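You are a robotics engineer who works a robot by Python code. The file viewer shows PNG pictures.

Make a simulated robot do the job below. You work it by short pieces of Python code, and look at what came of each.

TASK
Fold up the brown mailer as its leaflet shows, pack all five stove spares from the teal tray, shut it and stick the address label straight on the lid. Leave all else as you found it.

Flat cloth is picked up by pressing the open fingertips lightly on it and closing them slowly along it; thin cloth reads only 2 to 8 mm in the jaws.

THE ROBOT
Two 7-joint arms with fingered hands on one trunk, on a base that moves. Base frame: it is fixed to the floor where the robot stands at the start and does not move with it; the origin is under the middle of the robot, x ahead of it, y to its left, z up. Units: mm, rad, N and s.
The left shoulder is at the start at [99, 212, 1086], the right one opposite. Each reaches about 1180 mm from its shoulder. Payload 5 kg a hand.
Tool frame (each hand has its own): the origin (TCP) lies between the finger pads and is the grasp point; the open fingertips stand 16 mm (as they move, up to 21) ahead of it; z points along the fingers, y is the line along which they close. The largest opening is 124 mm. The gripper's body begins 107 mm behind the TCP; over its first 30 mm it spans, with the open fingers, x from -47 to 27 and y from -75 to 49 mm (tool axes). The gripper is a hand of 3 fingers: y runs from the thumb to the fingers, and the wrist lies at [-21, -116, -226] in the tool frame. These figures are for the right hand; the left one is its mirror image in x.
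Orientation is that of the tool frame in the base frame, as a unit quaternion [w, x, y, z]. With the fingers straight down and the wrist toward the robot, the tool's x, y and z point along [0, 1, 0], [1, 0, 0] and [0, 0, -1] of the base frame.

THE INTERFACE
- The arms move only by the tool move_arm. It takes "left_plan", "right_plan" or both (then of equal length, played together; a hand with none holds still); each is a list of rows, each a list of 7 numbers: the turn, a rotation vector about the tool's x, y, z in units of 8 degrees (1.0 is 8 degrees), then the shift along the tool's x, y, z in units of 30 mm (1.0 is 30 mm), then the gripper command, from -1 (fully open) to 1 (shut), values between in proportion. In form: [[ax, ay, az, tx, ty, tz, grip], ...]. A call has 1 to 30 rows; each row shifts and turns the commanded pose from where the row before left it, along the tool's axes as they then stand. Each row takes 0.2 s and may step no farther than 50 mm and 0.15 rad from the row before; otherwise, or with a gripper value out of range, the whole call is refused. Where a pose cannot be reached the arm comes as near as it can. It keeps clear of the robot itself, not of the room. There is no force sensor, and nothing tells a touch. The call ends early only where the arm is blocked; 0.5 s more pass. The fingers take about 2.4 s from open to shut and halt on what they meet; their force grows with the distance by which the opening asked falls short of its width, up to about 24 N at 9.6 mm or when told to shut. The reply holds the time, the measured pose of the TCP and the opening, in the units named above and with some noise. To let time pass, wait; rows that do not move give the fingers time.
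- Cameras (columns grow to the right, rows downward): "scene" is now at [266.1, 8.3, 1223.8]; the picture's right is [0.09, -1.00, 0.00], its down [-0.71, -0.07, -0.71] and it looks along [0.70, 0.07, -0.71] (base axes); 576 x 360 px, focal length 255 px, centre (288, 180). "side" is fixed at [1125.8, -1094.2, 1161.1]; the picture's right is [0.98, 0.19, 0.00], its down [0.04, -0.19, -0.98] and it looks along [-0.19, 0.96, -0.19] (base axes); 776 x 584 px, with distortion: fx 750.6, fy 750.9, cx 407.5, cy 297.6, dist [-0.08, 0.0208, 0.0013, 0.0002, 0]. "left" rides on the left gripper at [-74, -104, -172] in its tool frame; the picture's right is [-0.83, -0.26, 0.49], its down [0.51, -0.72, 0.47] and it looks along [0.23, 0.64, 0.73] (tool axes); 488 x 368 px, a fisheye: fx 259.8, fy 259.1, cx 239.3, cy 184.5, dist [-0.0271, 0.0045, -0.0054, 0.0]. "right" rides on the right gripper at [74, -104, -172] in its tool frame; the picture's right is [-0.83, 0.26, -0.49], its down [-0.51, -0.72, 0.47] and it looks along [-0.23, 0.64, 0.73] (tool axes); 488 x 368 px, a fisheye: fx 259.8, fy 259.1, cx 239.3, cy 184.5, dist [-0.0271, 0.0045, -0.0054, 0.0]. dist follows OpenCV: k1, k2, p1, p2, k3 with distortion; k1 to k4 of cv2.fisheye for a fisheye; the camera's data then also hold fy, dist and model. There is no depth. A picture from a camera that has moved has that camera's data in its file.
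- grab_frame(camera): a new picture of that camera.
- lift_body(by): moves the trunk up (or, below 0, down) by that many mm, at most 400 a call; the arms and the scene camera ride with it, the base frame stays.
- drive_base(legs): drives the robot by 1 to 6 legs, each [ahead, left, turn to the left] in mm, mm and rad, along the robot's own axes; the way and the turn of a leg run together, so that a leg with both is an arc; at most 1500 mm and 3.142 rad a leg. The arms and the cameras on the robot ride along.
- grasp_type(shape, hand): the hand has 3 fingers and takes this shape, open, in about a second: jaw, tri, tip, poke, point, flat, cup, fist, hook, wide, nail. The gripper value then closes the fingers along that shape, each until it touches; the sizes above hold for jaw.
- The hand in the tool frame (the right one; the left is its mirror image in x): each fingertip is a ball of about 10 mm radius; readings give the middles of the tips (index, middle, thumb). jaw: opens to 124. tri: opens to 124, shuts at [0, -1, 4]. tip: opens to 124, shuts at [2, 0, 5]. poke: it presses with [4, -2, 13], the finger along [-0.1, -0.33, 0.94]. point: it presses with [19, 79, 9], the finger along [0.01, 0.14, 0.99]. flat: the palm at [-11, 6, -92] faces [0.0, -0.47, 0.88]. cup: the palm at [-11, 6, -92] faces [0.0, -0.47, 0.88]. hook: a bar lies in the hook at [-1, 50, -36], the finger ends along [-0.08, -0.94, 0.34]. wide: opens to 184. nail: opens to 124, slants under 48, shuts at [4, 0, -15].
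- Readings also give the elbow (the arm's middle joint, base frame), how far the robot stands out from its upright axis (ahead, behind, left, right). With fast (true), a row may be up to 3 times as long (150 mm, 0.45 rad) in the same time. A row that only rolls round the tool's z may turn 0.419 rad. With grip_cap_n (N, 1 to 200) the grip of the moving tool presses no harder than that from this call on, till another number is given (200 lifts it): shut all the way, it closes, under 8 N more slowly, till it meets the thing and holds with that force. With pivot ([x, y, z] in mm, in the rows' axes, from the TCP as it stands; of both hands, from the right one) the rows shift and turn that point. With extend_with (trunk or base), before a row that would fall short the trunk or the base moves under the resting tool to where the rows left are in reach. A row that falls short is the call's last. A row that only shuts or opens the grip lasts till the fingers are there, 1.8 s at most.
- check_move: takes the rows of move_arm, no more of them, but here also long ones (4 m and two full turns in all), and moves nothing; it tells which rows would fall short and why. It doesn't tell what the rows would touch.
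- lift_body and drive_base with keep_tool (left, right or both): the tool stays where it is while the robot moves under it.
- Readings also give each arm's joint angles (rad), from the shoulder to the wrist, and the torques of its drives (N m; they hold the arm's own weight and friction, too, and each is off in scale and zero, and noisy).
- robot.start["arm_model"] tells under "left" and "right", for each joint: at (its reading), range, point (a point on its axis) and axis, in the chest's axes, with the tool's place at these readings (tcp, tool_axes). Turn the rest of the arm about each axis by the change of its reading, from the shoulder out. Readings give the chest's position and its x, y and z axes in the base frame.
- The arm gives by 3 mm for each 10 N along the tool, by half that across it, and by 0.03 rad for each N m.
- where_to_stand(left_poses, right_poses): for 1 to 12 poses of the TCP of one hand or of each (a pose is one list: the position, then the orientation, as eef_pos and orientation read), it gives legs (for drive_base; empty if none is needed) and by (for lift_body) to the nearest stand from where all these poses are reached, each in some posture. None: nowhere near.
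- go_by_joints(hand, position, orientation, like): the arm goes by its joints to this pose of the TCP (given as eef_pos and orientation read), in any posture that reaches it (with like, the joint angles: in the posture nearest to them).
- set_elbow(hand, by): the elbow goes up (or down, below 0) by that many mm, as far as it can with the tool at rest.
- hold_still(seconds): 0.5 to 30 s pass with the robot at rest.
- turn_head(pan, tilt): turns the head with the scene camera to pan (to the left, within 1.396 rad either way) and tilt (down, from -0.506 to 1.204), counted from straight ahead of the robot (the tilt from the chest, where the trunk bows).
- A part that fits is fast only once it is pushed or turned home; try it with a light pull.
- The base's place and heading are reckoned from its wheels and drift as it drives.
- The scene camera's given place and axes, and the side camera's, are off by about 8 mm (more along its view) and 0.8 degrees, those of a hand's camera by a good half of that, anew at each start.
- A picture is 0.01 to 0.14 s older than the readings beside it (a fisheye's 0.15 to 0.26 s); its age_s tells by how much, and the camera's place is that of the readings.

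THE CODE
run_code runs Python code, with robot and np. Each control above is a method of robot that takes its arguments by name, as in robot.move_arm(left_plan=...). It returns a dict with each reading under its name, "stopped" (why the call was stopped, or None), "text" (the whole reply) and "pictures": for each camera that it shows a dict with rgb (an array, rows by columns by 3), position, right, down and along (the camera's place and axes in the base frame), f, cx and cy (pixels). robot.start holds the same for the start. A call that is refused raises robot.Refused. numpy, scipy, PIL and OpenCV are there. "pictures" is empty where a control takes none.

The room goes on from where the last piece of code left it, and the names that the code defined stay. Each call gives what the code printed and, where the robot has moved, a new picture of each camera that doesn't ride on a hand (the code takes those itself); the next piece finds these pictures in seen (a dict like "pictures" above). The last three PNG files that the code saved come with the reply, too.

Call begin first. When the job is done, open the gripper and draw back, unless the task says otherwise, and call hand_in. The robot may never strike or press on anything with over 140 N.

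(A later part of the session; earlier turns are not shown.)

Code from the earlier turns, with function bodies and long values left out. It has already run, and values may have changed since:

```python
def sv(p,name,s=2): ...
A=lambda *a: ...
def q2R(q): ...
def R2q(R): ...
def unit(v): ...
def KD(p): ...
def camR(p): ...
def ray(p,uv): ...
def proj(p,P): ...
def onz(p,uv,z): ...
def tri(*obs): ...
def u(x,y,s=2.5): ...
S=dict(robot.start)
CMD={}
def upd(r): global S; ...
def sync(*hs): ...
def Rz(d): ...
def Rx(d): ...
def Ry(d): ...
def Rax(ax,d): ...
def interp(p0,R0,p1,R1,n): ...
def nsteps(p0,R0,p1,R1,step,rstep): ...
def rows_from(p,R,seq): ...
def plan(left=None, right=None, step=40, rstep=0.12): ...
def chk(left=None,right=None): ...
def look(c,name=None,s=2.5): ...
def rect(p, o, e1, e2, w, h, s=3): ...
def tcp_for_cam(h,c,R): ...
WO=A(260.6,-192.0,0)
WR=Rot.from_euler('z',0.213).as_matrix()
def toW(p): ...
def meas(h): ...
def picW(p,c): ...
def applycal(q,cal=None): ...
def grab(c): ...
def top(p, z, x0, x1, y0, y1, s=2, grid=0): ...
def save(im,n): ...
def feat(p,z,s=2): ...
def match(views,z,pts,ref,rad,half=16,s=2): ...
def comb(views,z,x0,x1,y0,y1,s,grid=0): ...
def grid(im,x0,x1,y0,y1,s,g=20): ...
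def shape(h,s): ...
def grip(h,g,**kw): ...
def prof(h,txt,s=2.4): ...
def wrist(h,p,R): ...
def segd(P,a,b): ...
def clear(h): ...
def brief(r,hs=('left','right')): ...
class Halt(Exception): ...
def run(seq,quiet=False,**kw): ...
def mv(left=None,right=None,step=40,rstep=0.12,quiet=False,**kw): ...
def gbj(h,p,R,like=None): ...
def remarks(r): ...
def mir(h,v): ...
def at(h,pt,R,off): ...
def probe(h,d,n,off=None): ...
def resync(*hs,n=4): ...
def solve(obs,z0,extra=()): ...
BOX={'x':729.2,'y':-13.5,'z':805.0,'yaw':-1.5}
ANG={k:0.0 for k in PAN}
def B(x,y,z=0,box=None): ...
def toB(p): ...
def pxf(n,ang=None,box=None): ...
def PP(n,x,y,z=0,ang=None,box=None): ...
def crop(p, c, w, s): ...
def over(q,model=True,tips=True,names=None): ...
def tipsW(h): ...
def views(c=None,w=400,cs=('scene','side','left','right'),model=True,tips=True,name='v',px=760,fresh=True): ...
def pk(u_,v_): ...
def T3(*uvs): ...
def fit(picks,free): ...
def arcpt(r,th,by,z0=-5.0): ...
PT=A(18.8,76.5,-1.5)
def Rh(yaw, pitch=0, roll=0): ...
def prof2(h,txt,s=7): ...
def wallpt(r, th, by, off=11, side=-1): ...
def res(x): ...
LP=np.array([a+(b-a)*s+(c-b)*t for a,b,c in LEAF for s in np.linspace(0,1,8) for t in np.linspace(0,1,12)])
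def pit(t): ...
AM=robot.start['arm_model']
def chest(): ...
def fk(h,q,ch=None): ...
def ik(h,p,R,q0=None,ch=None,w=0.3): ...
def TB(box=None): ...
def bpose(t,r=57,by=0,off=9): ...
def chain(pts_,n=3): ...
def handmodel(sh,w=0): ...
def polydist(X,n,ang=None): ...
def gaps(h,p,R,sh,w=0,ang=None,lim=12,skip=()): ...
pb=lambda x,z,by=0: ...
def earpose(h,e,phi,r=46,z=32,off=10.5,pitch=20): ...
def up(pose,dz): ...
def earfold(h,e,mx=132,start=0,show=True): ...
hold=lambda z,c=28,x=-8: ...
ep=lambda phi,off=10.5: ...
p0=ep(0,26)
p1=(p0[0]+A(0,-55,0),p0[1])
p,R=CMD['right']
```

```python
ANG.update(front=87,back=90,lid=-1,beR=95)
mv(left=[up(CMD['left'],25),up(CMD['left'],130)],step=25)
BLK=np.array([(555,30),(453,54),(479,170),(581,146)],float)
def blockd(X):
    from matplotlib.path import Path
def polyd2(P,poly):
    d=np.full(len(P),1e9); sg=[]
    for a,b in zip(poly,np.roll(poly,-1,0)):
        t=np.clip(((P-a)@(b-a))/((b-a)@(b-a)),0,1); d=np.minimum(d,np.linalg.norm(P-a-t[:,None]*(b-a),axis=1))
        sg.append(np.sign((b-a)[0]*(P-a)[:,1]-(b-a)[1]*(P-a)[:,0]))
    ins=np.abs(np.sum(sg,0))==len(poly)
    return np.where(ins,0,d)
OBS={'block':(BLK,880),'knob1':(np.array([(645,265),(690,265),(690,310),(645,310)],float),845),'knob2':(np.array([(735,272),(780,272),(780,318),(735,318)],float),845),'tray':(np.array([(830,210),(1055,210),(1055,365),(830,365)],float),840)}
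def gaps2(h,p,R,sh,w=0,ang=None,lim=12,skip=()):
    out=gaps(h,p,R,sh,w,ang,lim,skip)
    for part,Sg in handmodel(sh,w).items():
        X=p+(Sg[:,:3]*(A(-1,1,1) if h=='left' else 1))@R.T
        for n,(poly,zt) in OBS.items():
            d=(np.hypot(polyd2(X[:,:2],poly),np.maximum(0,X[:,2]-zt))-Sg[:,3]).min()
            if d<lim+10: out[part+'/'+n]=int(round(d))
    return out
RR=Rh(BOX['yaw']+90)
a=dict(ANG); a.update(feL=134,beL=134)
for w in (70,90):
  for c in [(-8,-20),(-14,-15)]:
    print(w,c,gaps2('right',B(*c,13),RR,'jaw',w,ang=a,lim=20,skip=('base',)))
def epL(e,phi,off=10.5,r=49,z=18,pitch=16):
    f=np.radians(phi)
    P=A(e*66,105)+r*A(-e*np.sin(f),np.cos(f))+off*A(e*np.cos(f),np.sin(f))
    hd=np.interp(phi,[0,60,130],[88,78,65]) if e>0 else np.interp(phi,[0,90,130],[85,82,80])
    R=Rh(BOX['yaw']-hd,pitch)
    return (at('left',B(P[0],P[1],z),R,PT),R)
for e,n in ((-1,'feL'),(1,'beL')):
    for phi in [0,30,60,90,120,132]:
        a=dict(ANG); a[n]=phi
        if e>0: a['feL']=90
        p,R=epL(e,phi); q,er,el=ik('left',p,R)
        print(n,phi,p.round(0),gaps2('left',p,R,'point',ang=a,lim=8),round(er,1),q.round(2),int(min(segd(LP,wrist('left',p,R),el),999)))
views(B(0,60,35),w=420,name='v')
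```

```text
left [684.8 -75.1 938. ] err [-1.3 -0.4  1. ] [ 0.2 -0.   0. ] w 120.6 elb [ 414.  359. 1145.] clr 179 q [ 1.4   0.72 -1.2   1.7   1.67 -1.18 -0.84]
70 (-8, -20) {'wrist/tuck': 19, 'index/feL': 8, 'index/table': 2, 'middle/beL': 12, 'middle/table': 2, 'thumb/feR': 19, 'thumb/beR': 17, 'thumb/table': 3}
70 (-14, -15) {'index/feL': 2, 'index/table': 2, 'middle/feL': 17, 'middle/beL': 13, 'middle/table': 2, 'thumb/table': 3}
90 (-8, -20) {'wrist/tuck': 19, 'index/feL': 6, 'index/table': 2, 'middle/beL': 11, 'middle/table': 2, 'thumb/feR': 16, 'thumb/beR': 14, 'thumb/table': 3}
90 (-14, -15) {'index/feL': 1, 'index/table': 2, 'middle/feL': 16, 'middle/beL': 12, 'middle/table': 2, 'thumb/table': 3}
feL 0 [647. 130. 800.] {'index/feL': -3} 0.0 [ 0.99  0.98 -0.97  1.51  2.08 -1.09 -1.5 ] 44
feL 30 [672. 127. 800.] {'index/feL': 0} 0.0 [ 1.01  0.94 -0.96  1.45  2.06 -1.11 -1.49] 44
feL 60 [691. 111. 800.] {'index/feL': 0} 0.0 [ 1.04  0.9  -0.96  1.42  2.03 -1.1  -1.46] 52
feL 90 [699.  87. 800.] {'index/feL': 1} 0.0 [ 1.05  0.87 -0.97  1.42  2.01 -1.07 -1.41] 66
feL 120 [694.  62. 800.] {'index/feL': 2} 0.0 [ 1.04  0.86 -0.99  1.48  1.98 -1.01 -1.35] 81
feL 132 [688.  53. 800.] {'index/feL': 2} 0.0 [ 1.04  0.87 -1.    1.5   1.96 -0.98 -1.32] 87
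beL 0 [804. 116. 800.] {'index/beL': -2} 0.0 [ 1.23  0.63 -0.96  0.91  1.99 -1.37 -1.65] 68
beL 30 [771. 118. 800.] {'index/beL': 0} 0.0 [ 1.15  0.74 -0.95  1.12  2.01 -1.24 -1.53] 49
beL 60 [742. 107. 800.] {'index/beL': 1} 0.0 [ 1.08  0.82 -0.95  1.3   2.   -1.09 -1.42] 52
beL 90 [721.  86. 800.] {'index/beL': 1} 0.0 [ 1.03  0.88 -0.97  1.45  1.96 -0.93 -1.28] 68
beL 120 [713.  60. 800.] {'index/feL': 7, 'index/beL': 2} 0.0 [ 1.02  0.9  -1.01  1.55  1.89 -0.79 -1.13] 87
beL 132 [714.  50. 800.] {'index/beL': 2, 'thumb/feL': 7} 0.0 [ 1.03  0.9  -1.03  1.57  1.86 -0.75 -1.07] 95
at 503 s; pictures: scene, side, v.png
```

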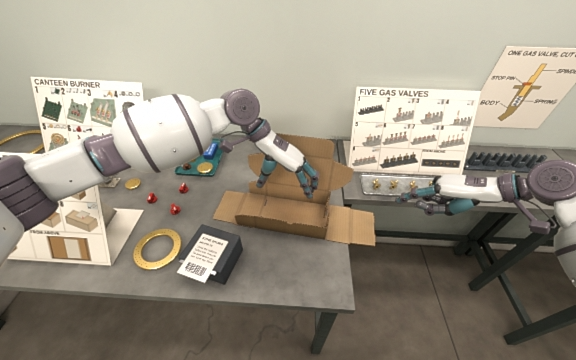

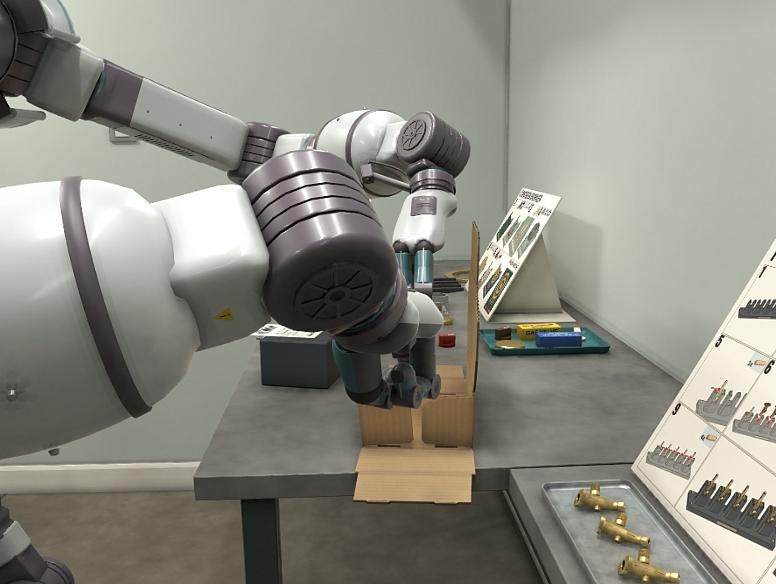

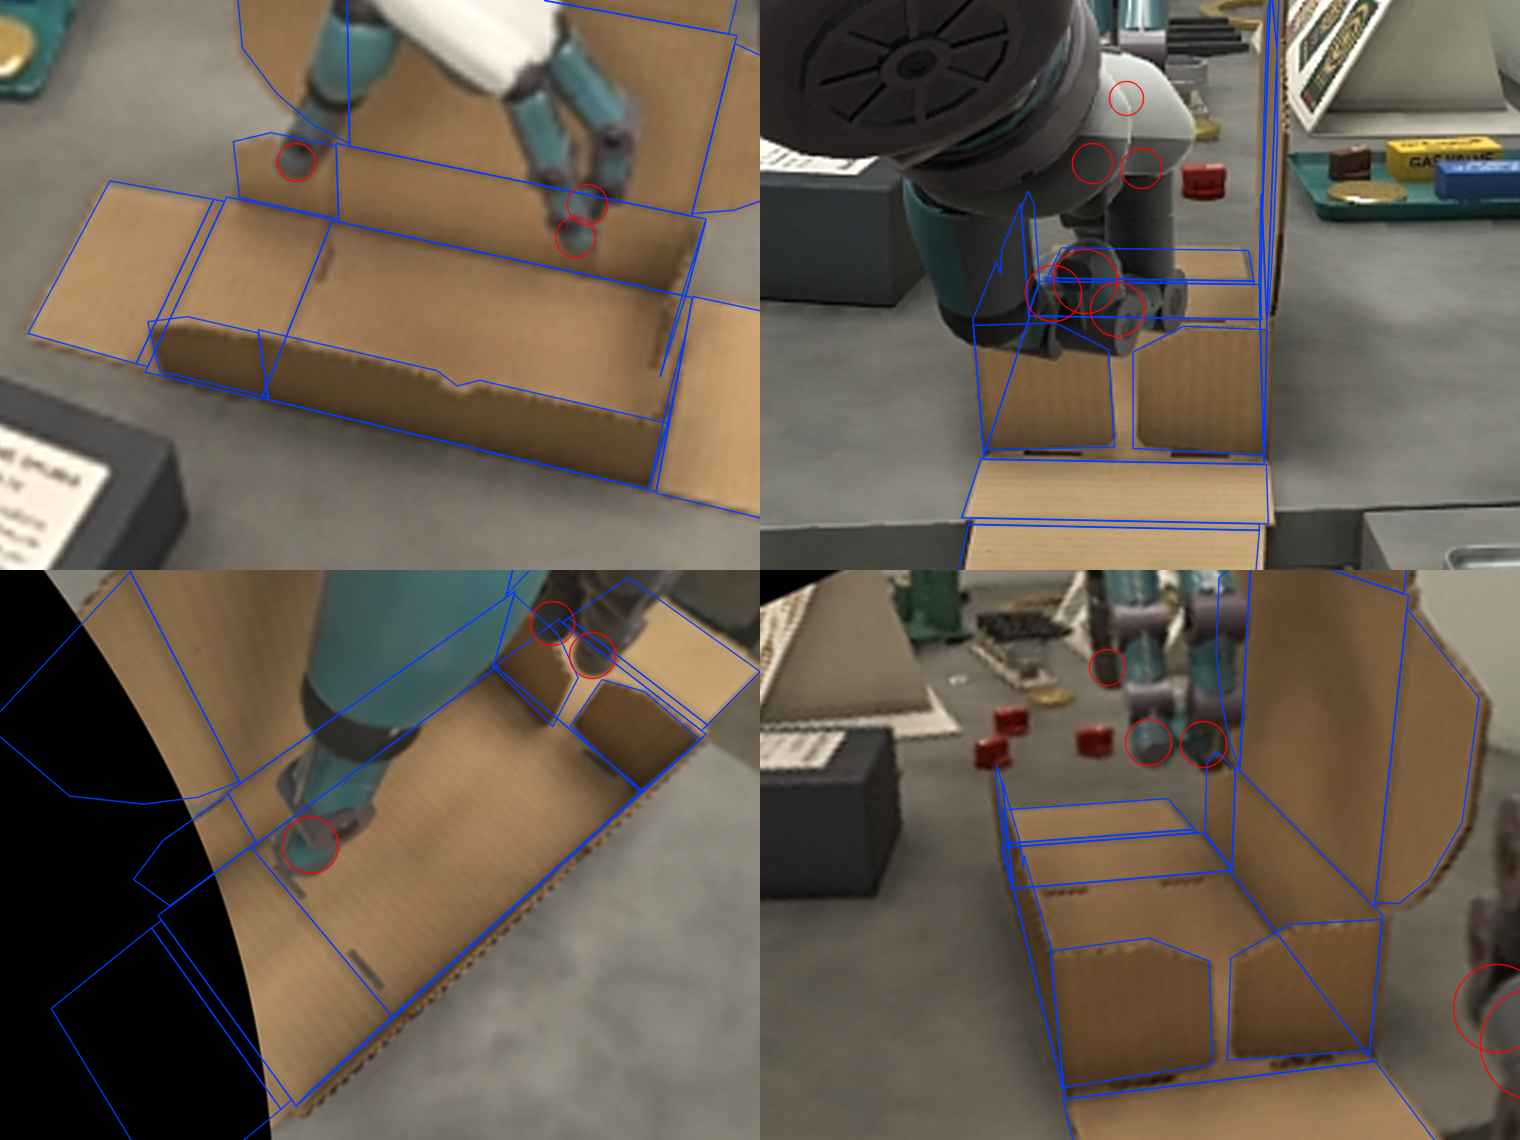

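```python
print(np.round(AM['left']['range'],2).tolist())
def epL(e,phi,hd,off=10.5,r=49,z=20,pitch=5):
    f=np.radians(phi)
    P=A(e*66,105)+r*A(-e*np.sin(f),np.cos(f))+off*A(e*np.cos(f),np.sin(f))
    R=Rh(BOX['yaw']-hd,pitch)
    return (at('left',B(P[0],P[1],z),R,PT),R)
def clrp(p,R,q0=None):
    q,er,el=ik('left',p,R,q0); w=wrist('left',p,R)
    return int(min(segd(LP,w,el),segd(LP,w,p))),round(er,1),q.round(2)
for hd,pt in [(65,0),(55,0),(45,-5),(70,-10)]:
    print('hd',hd,pt)
    for phi,off in [(0,24),(0,10.5),(45,10.5),(90,10.5),(132,10.5)]:
        a=dict(ANG); a['feL']=phi
        p,R=epL(-1,phi,hd,off,pitch=pt)
        print(phi,gaps2('left',p,R,'point',ang=a,lim=8),clrp(p,R))
for hd,pt in [(85,0),(75,0),(65,0),(75,8)]:
    print('BE hd',hd,pt)
    for phi,off in [(0,24),(0,10.5),(45,10.5),(90,10.5),(132,10.5)]:
        a=dict(ANG); a['beL']=phi; a['feL']=90
        p,R=epL(1,phi,hd,off,pitch=pt)
        print(phi,gaps2('left',p,R,'point',ang=a,lim=8),clrp(p,R))
```

```text
[[-1.15, 2.97], [-0.4, 2.57], [-2.57, 2.57], [0.03, 2.51], [-2.86, 2.86], [-2.01, 2.01], [-3.0, 3.0]]
hd 65 0
0 {'thumb/block': -10} (113, np.float64(0.0), array([ 1.14,  1.17, -1.23,  1.86,  1.63, -0.78, -0.76]))
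0 {'index/feL': -3, 'thumb/block': -2} (108, np.float64(0.0), array([ 1.15,  1.14, -1.22,  1.83,  1.64, -0.8 , -0.77]))
45 {'index/feL': 0} (102, np.float64(0.0), array([ 1.17,  1.07, -1.2 ,  1.74,  1.64, -0.85, -0.78]))
90 {'index/feL': 1} (115, np.float64(0.0), array([ 1.19,  1.  , -1.2 ,  1.72,  1.59, -0.86, -0.73]))
132 {'index/feL': 2} (136, np.float64(0.0), array([ 1.19,  0.97, -1.21,  1.76,  1.51, -0.86, -0.63]))
hd 55 0
0 {'middle/block': 6, 'thumb/block': -15} (134, np.float64(0.0), array([ 1.12,  1.21, -1.24,  1.95,  1.45, -0.69, -0.46]))
0 {'index/feL': -2, 'thumb/block': -15} (128, np.float64(0.0), array([ 1.12,  1.19, -1.23,  1.92,  1.46, -0.7 , -0.47]))
45 {'index/feL': 0, 'thumb/block': 12} (119, np.float64(0.0), array([ 1.15,  1.11, -1.21,  1.84,  1.48, -0.75, -0.5 ]))
90 {'index/feL': 1} (131, np.float64(0.0), array([ 1.16,  1.04, -1.19,  1.81,  1.41, -0.78, -0.44]))
132 {'index/feL': 2, 'thumb/feL': 7} (152, np.float64(0.0), array([ 1.13,  1.  , -1.17,  1.85,  1.32, -0.8 , -0.34]))
hd 45 -5
0 {'middle/block': -8, 'thumb/block': -14} (167, np.float64(0.0), array([ 1.07,  1.2 , -1.18,  2.03,  1.18, -0.79, -0.07]))
0 {'index/feL': -4, 'middle/block': 5, 'thumb/block': -14} (161, np.float64(0.0), array([ 1.08,  1.18, -1.17,  2.  ,  1.2 , -0.8 , -0.09]))
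45 {'index/feL': -3, 'thumb/block': 10} (149, np.float64(0.0), array([ 1.11,  1.11, -1.16,  1.92,  1.22, -0.84, -0.12]))
90 {'index/feL': -1} (157, np.float64(0.0), array([ 1.12,  1.03, -1.14,  1.89,  1.17, -0.89, -0.08]))
132 {'index/feL': 2, 'thumb/front': 1, 'thumb/feL': 0} (176, np.float64(0.0), array([ 1.09,  0.98, -1.11,  1.93,  1.09, -0.93, -0.01]))
hd 70 -10
0 {'thumb/block': 1} (133, np.float64(0.0), array([ 1.24,  1.1 , -1.25,  1.86,  1.5 , -1.  , -0.67]))
0 {'index/feL': -5, 'thumb/block': 13} (128, np.float64(0.0), array([ 1.25,  1.08, -1.25,  1.82,  1.51, -1.01, -0.69]))
45 {'index/feL': -5} (119, np.float64(0.0), array([ 1.27,  1.  , -1.24,  1.73,  1.52, -1.04, -0.71]))
90 {'index/feL': -3} (130, np.float64(0.0), array([ 1.3 ,  0.93, -1.25,  1.7 ,  1.49, -1.06, -0.67]))
132 {'index/feL': 1} (148, np.float64(0.0), array([ 1.29,  0.9 , -1.26,  1.73,  1.44, -1.06, -0.59]))
BE hd 85 0
0 {} (85, np.float64(0.0), array([ 1.34,  0.69, -1.12,  1.09,  1.8 , -1.26, -1.38]))
0 {'index/beL': -2} (81, np.float64(0.0), array([ 1.32,  0.72, -1.12,  1.15,  1.8 , -1.25, -1.36]))
45 {'index/beL': 0} (78, np.float64(0.0), array([ 1.28,  0.79, -1.13,  1.3 ,  1.8 , -1.2 , -1.29]))
90 {'palm/wingL': 4, 'index/beL': 1} (95, np.float64(0.0), array([ 1.27,  0.81, -1.15,  1.41,  1.77, -1.15, -1.21]))
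132 {'palm/wingL': -2, 'index/beL': 2, 'middle/wingL': 4} (114, np.float64(0.0), array([ 1.28,  0.77, -1.17,  1.42,  1.74, -1.13, -1.15]))
BE hd 75 0
0 {} (76, np.float64(0.0), array([ 1.3 ,  0.76, -1.13,  1.23,  1.77, -1.12, -1.17]))
0 {'index/beL': -3} (74, np.float64(0.0), array([ 1.29,  0.79, -1.13,  1.28,  1.76, -1.11, -1.15]))
45 {'index/beL': 0} (77, np.float64(0.0), array([ 1.25,  0.86, -1.14,  1.42,  1.75, -1.06, -1.09]))
90 {'index/beL': 1} (97, np.float64(0.0), array([ 1.24,  0.88, -1.17,  1.52,  1.71, -1.02, -1.  ]))
132 {'palm/wingL': 6, 'index/beL': 2} (116, np.float64(0.0), array([ 1.25,  0.84, -1.18,  1.53,  1.67, -1.  , -0.94]))
BE hd 65 0
0 {} (75, np.float64(0.0), array([ 1.27,  0.83, -1.14,  1.36,  1.7 , -0.99, -0.95]))
0 {'index/beL': -4} (75, np.float64(0.0), array([ 1.26,  0.86, -1.15,  1.4 ,  1.69, -0.98, -0.93]))
45 {'index/beL': -1} (83, np.float64(0.0), array([ 1.23,  0.93, -1.16,  1.53,  1.67, -0.93, -0.87]))
90 {'index/beL': 1} (107, np.float64(0.0), array([ 1.22,  0.94, -1.18,  1.62,  1.61, -0.9 , -0.77]))
132 {'index/beL': 2, 'thumb/feL': 2} (125, np.float64(0.0), array([ 1.23,  0.89, -1.2 ,  1.64,  1.55, -0.89, -0.69]))
BE hd 75 8
0 {} (63, np.float64(0.0), array([ 1.23,  0.75, -1.03,  1.18,  1.88, -1.12, -1.31]))
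0 {'index/beL': -4} (61, np.float64(0.0), array([ 1.21,  0.78, -1.04,  1.23,  1.88, -1.1 , -1.29]))
45 {'index/beL': 0} (61, np.float64(0.0), array([ 1.17,  0.86, -1.05,  1.37,  1.88, -1.04, -1.24]))
90 {'index/beL': 1} (80, np.float64(0.0), array([ 1.15,  0.88, -1.08,  1.47,  1.85, -0.98, -1.16]))
132 {'index/beL': 2} (99, np.float64(0.0), array([ 1.17,  0.84, -1.1 ,  1.49,  1.8 , -0.96, -1.1 ]))
at 503 s; pictures: none, as the robot has not moved
```

```python
r=upd(robot.turn_head(pan=-0.9,tilt=1.0)); a=grab('scene')
r=upd(robot.turn_head(pan=-1.3,tilt=0.6)); b=grab('scene')
t=top(a,0,-500,1000,-1400,100,s=0.5,grid=200)
t2=top(a,803,-500,1000,-1400,100,s=0.5,grid=200)
save(np.hstack([t,t2]),'t'); save(np.hstack([a['rgb'],b['rgb']]),'t2')
print([ (k,v) for k,v in S.items() if 'stand' in k or 'base' in k or 'out' in k])
r=upd(robot.turn_head(pan=0.3,tilt=0.8))
```

```text
[('stands out', [756.0, 260.0, 594.0, 671.0]), ("left joints allow a turn about the tool's z of", [2.443, -3.316]), ("right joints allow a turn about the tool's z of", [2.269, -2.443]), ('right hand out of reach, approached as far as the arm can', 'row 7 (row 7: joint 4 at its end (1 is at the shoulder); short by 12.0 mm and 0.0 rad)')]
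at 508 s; pictures: scene, side, t.png, t2.png
```

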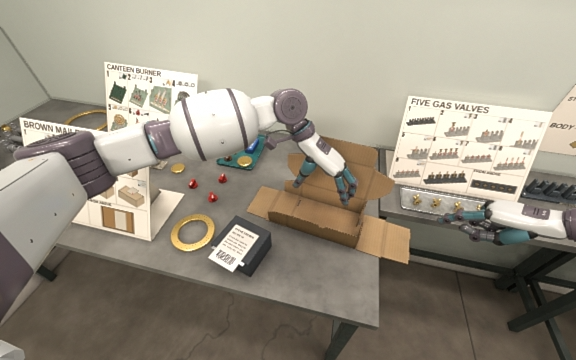

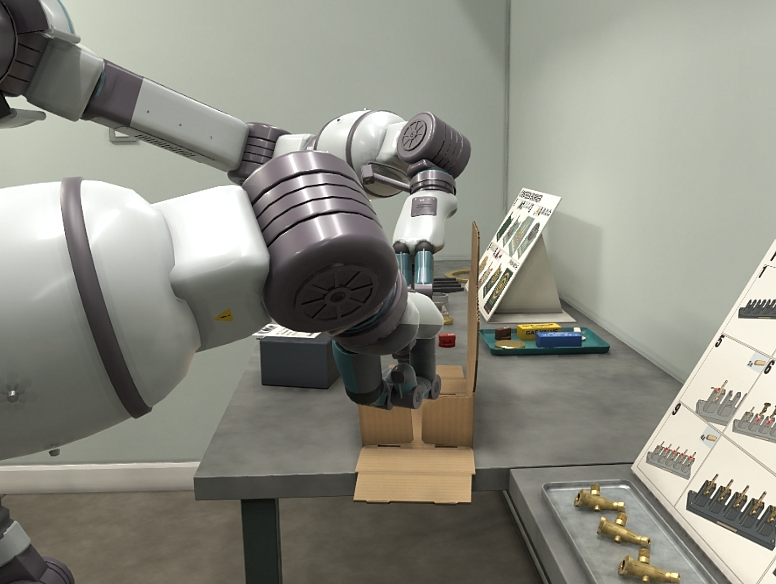

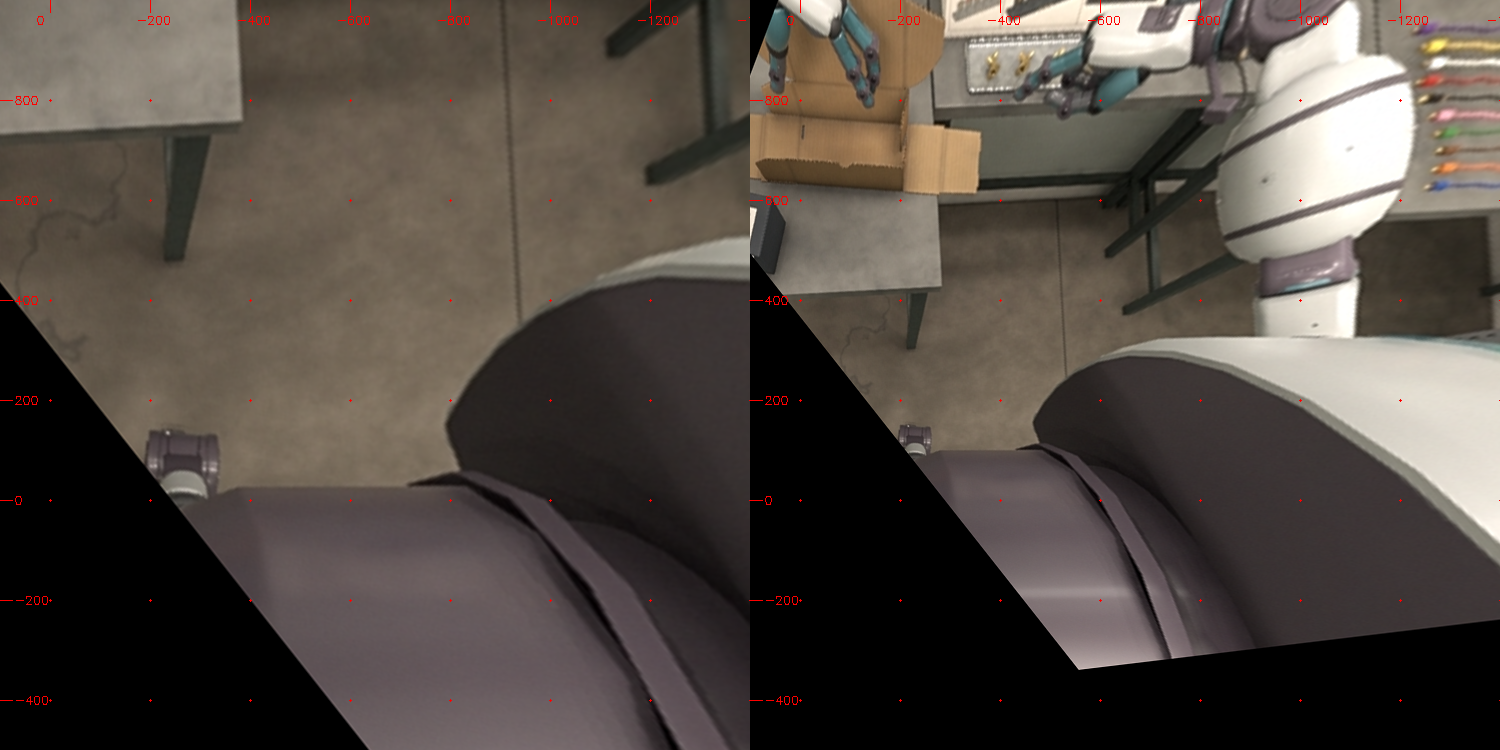

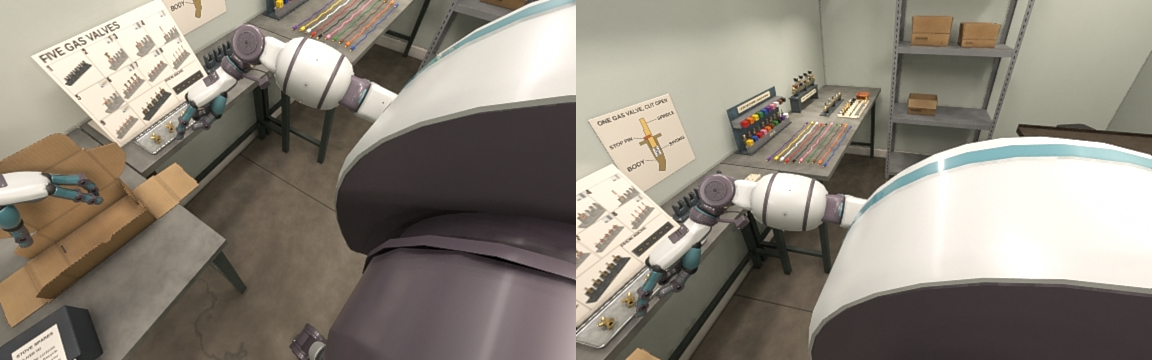

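```python
print(WO,WR)
print([k for k in S if 'picture' not in k])
BEF={c:grab(c) for c in ('scene','side','left','right')}
r=upd(robot.drive_base(legs=[[0,-170,0]],keep_tool='both')); print(r['text'][:400]); brief(r)
r=upd(robot.turn_head(pan=0.4,tilt=0.8))
AFT={c:grab(c) for c in ('scene','side','left','right')}
views(B(0,30,35),w=420,name='v')
```

```text
[ 260.6 -192.     0. ] [[ 0.977 -0.211  0.   ]
 [ 0.211  0.977  0.   ]
 [ 0.     0.     1.   ]]
['stopped', 'text', 'time', 'left_eef_pos', 'left_orientation', 'left_gripper_width', 'left_shape', 'left_fingertips', 'left_joint angles', 'left_joint torques', 'left_elbow', 'right_eef_pos', 'right_orientation', 'right_gripper_width', 'right_shape', 'right_fingertips', 'right_joint angles', 'right_joint torques', 'right_elbow', 'trunk travel left (down, up)', 'robot x, y, heading', 'stands out', 'chest position', 'chest axes', 'head pan, tilt', 'arm_model', "left joints allow a turn about the tool's z of", "right joints allow a turn about the tool's z of", 'right hand out of reach, approached as far as the arm can']
time: 512.0
left_eef_pos: [945.4, -117.1, 935.9]
left_orientation: [-0.003, 0.998, 0.063, 0.0]
left_gripper_width: 120.6
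left_shape: jaw
left_fingertips: [[-8.8, 70.5, 3.5], [15.3, 72.4, 5.1], [-0.2, -73.2, 2.3]]
left_joint angles: [1.349, 0.949, -1.127, 1.655, 1.826, -1.26, -1.115]
left_joint torques: [32.66, 10.49, 18.35, 4.51, 1.37, 0.35, 0.15]
left_elbow: [537.0, 149.2, 1170.8]
right_eef_pos: 
left [685.2 -71.6 935.9] err [-1.   3.1 -1.1] [ 0.  -0.  -0.1] w 120.6 elb [ 342.  275. 1171.] clr 252 q [ 1.35  0.95 -1.13  1.66  1.83 -1.26 -1.12]
right [ 660.9 -461.8  916.6] err [ 0.9  1.2 -3.4] [0.1 0.  0.1] w 118.9 elb [ 233. -826.  985.] clr 308 q [ 0.69  0.72 -0.4   1.92  1.34 -1.13 -0.61]
at 513 s; pictures: scene, side, v.png
```

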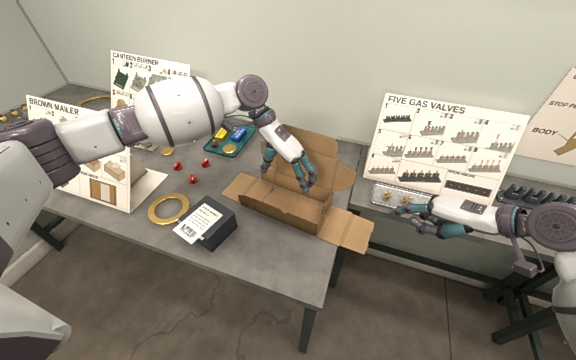

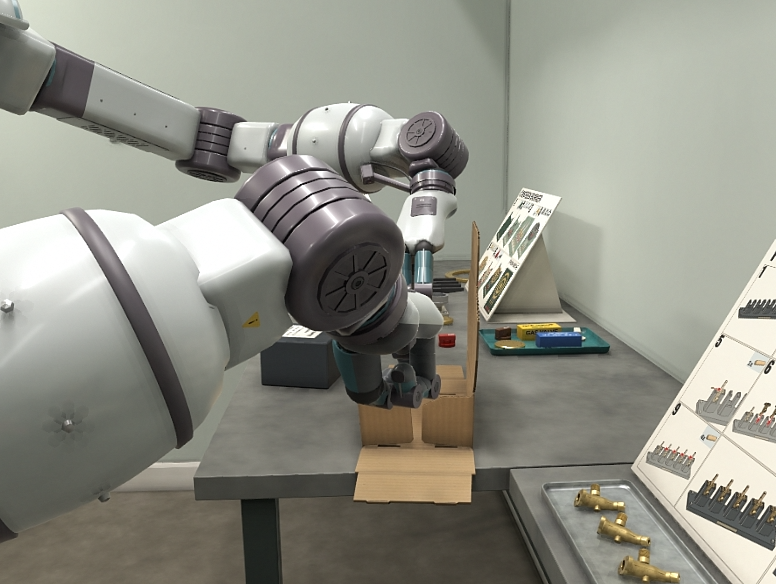

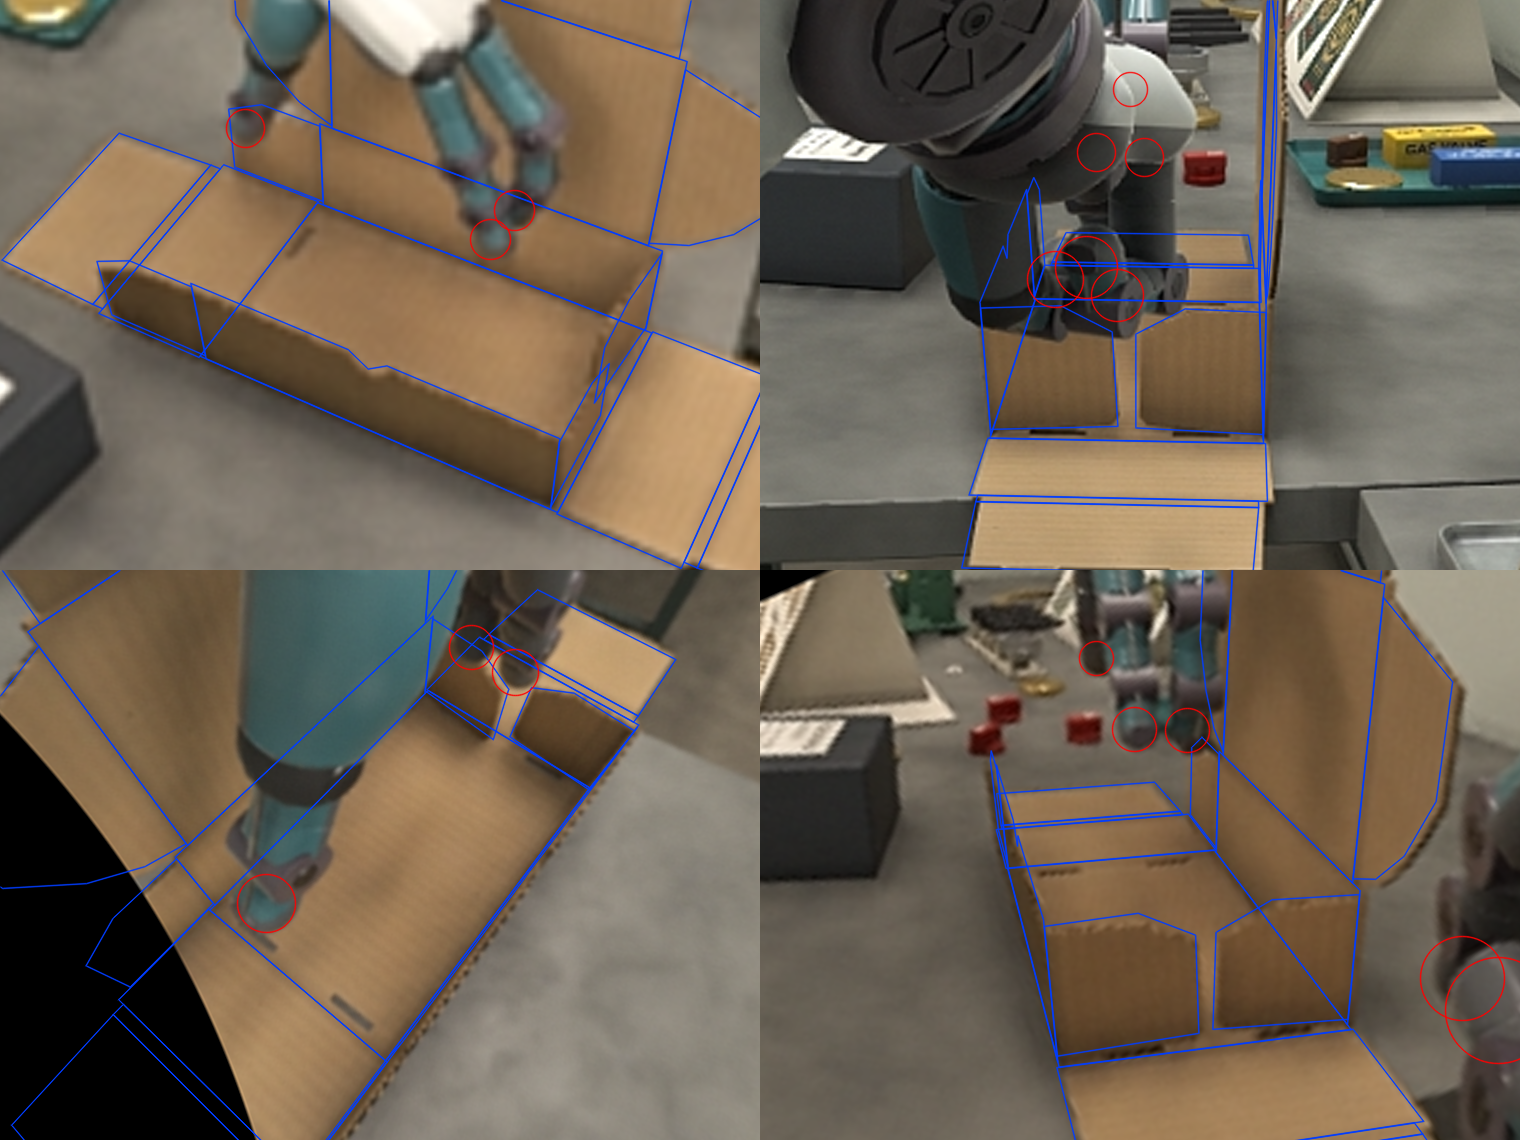

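```python
resync('left','right',n=3)
ANG.update(front=85.5,back=89,lid=-1,beR=96,feR=91)
mv(left=[(A(670,110,930),Rh(-88,10))],step=35)
shape('left','point'); shape('right','jaw')
def gw(w): return float(np.clip(1-2*w/124,-1,1))
RR=Rh(BOX['yaw']+90)
pc=B(-8,-25,0)
mv(right=[(A(660,-400,960),Rh(80,5),gw(70)),(A(pc[0],pc[1],945),RR,gw(70))],step=35)
mv(right=[(A(pc[0],pc[1],826),RR)],step=25)
probe('right',(0,0,-3),5)
views(B(0,30,35),w=420,name='v')
for e,n,hd,pt in ((-1,'feL',82,10),(1,'beL',80,10)):
    for phi,off in [(0,26),(0,10.5),(45,10.5),(90,10.5),(132,10.5)]:
        a=dict(ANG); a[n]=phi
        if e>0: a['feL']=90
        p,R=epL(e,phi,hd,off,pitch=pt)
        print(n,phi,gaps2('left',p,R,'point',ang=a,lim=8),clrp(p,R))
```

```text
resync left [-1.1  2.2 -0.9]
resync right [ 2.2  0.9 -2.9]
left [670.9 109.8 930.8] err [ 0.9 -0.2  0.8] [-0.1  0.1 -0. ] w 120.6 elb [ 251.  331. 1190.] clr 128 q [ 1.2   1.16 -1.    1.45  2.14 -1.3  -1.48]
right [ 680.8 -126.8  945.5] err [-0.8  0.7  0.5] [ 0. -0.  0.] w 69.4 elb [ 442. -573. 1018.] clr 338 q [ 1.16  0.17 -0.88  1.6   1.08 -1.41 -0.46]
right [ 680.3 -127.   826.6] err [-1.3  0.5  0.6] [0.  0.1 0. ] w 69.4 elb [ 406. -574.  975.] clr 299 q [ 1.05  0.17 -0.92  1.48  1.02 -1.26 -0.59]
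[ 681.6 -127.5  823. ] err [-1.3  1.1 -0.1] tips [8.2, 44.7, 4.9] [0.1, -45.0, 4.0] tq [37.6, -6.15, 12.44, 11.81, 0.55, 1.4, 0.58]
[ 681.6 -127.5  820. ] err [-1.6  1.7 -0.4] tips [8.2, 44.7, 4.9] [0.1, -45.0, 4.0] tq [38.43, -6.24, 12.52, 12.16, 0.6, 1.37, 0.64]
[ 681.6 -127.5  817. ] err [-1.4  2.   1.4] tips [8.6, 43.8, 4.2] [0.1, -45.0, 4.0] tq [35.9, -4.04, 11.7, 10.35, 0.18, 1.0, 0.47]
[ 681.6 -127.5  814. ] err [-1.4  2.2  4.3] tips [8.6, 43.8, 4.2] [-0.1, -46.6, 3.0] tq [32.66, -3.98, 8.55, 7.66, -0.17, 0.66, 0.52]
[ 681.6 -127.5  811. ] err [-1.4  2.2  7.1] tips [8.6, 43.8, 4.2] [-0.1, -46.6, 3.0] tq [29.05, -2.38, 6.82, 5.05, -0.69, 0.52, 0.27]
feL 0 {'thumb/block': 11} (85, np.float64(0.0), array([ 1.03,  1.16, -1.03,  1.39,  2.18, -1.18, -1.66]))
feL 0 {'index/feL': -5} (86, np.float64(0.0), array([ 1.05,  1.13, -1.03,  1.35,  2.17, -1.2 , -1.66]))
feL 45 {'index/feL': -1} (96, np.float64(0.0), array([ 1.11,  1.05, -1.03,  1.26,  2.13, -1.24, -1.65]))
feL 90 {'index/feL': 1} (123, np.float64(0.0), array([ 1.13,  1.  , -1.04,  1.25,  2.1 , -1.22, -1.6 ]))
feL 132 {'index/feL': 3} (147, np.float64(0.0), array([ 1.12,  1.01, -1.05,  1.34,  2.08, -1.17, -1.54]))
beL 0 {} (137, np.float64(0.0), array([ 1.33,  0.74, -1.07,  0.72,  2.06, -1.4 , -1.75]))
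beL 0 {'index/beL': -5} (127, np.float64(0.0), array([ 1.29,  0.79, -1.06,  0.81,  2.07, -1.38, -1.72]))
beL 45 {'index/beL': 0} (114, np.float64(0.0), array([ 1.22,  0.89, -1.05,  1.01,  2.09, -1.31, -1.66]))
beL 90 {'index/beL': 1} (128, np.float64(0.0), array([ 1.17,  0.95, -1.05,  1.17,  2.09, -1.23, -1.59]))
beL 132 {'palm/wingL': 7, 'index/beL': 2} (152, np.float64(0.0), array([ 1.17,  0.93, -1.06,  1.22,  2.06, -1.19, -1.53]))
at 527 s; pictures: scene, side, v.png
```

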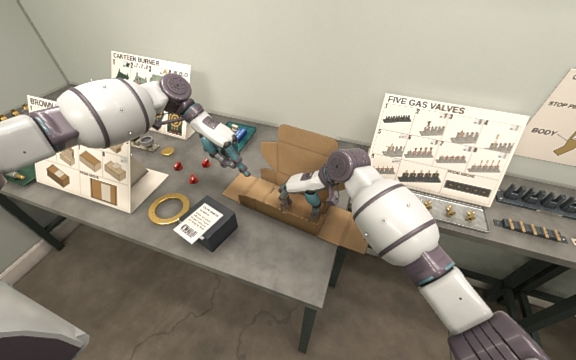

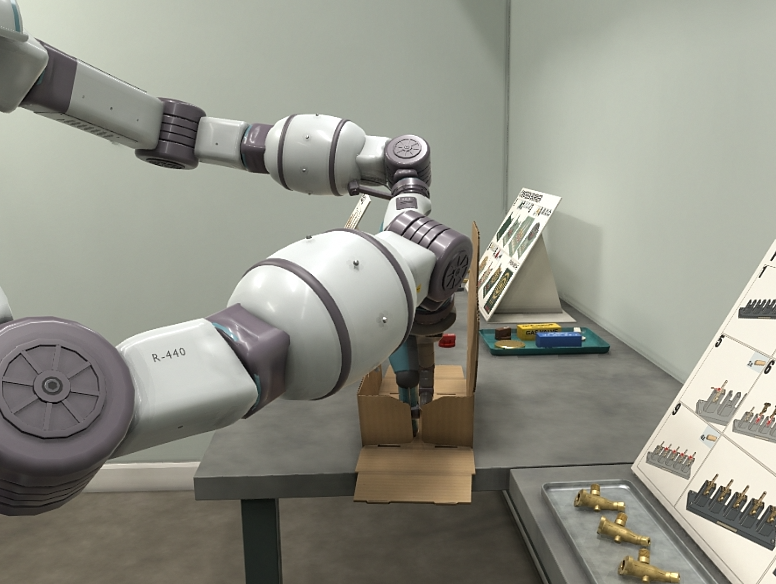

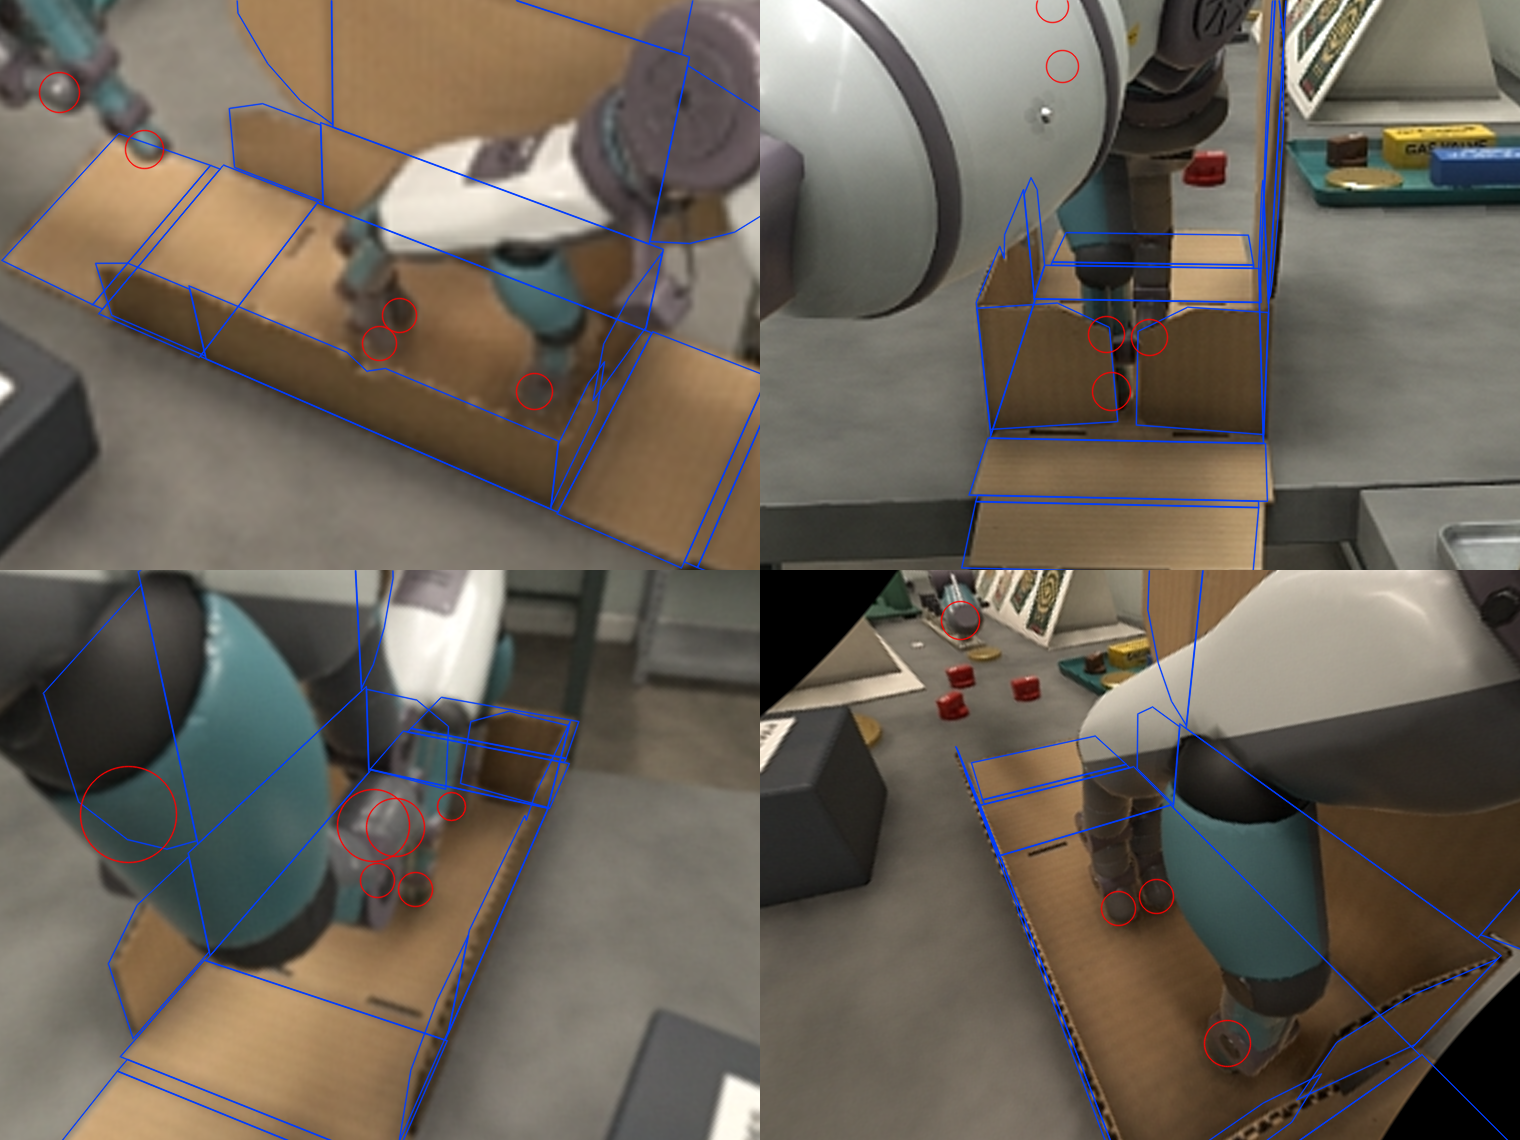

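```python
fe=lambda phi,off=10.5: epL(-1,phi,np.interp(phi,[0,130],[82,78]),off,r=48,z=20,pitch=np.interp(phi,[0,40,130],[2,6,12]))
p0=fe(0,27)
print(gaps2('left',*p0,'point',lim=12),clrp(*p0),clrp(*up(p0,75)))
mv(left=[up(p0,95)],step=25)
if clear('left')>100:
    mv(left=[up(p0,45)],step=20)
if clear('left')>95:
    mv(left=[p0],step=15)
    mv(left=[fe(p) for p in [0,8,16,24,32,40]],step=8,rstep=0.06)
    ANG['feL']=40
views(B(-20,100,35),w=320,name='v')
```

```text
{'index/feL': 11, 'thumb/block': 10} (113, np.float64(0.0), array([ 1.08,  1.19, -1.08,  1.49,  2.03, -1.15, -1.52])) (126, np.float64(0.0), array([ 1.15,  1.25, -1.04,  1.57,  2.04, -1.21, -1.43]))
left [627.2 134.4 917. ] err [ 0.4 -0.   1.2] [ 0.3 -0.1  0.1] w 0.1 elb [ 216.  348. 1213.] clr 138 q [ 1.16  1.26 -1.02  1.59  2.03 -1.23 -1.4 ]
left [625.9 134.3 865.1] err [-0.8 -0.1 -0.7] [0.3 0.  0.1] w 0.1 elb [ 220.  342. 1198.] clr 117 q [ 1.13  1.23 -1.06  1.54  2.03 -1.18 -1.46]
left [627.  133.3 820. ] err [ 0.3 -1.1 -0.8] [ 0.3 -0.1  0.1] w 0.1 elb [ 226.  336. 1176.] clr 114 q [ 1.08  1.19 -1.06  1.49  2.01 -1.14 -1.51]
left [675.3 125.3 815.8] err [ 1.  -0.2  0.3] [-0.2  0.1  0.1] w 118.9 elb [ 266.  311. 1154.] clr 105 q [ 1.12  1.08 -1.05  1.32  2.07 -1.2  -1.57]
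at 533 s; pictures: scene, side, v.png
```

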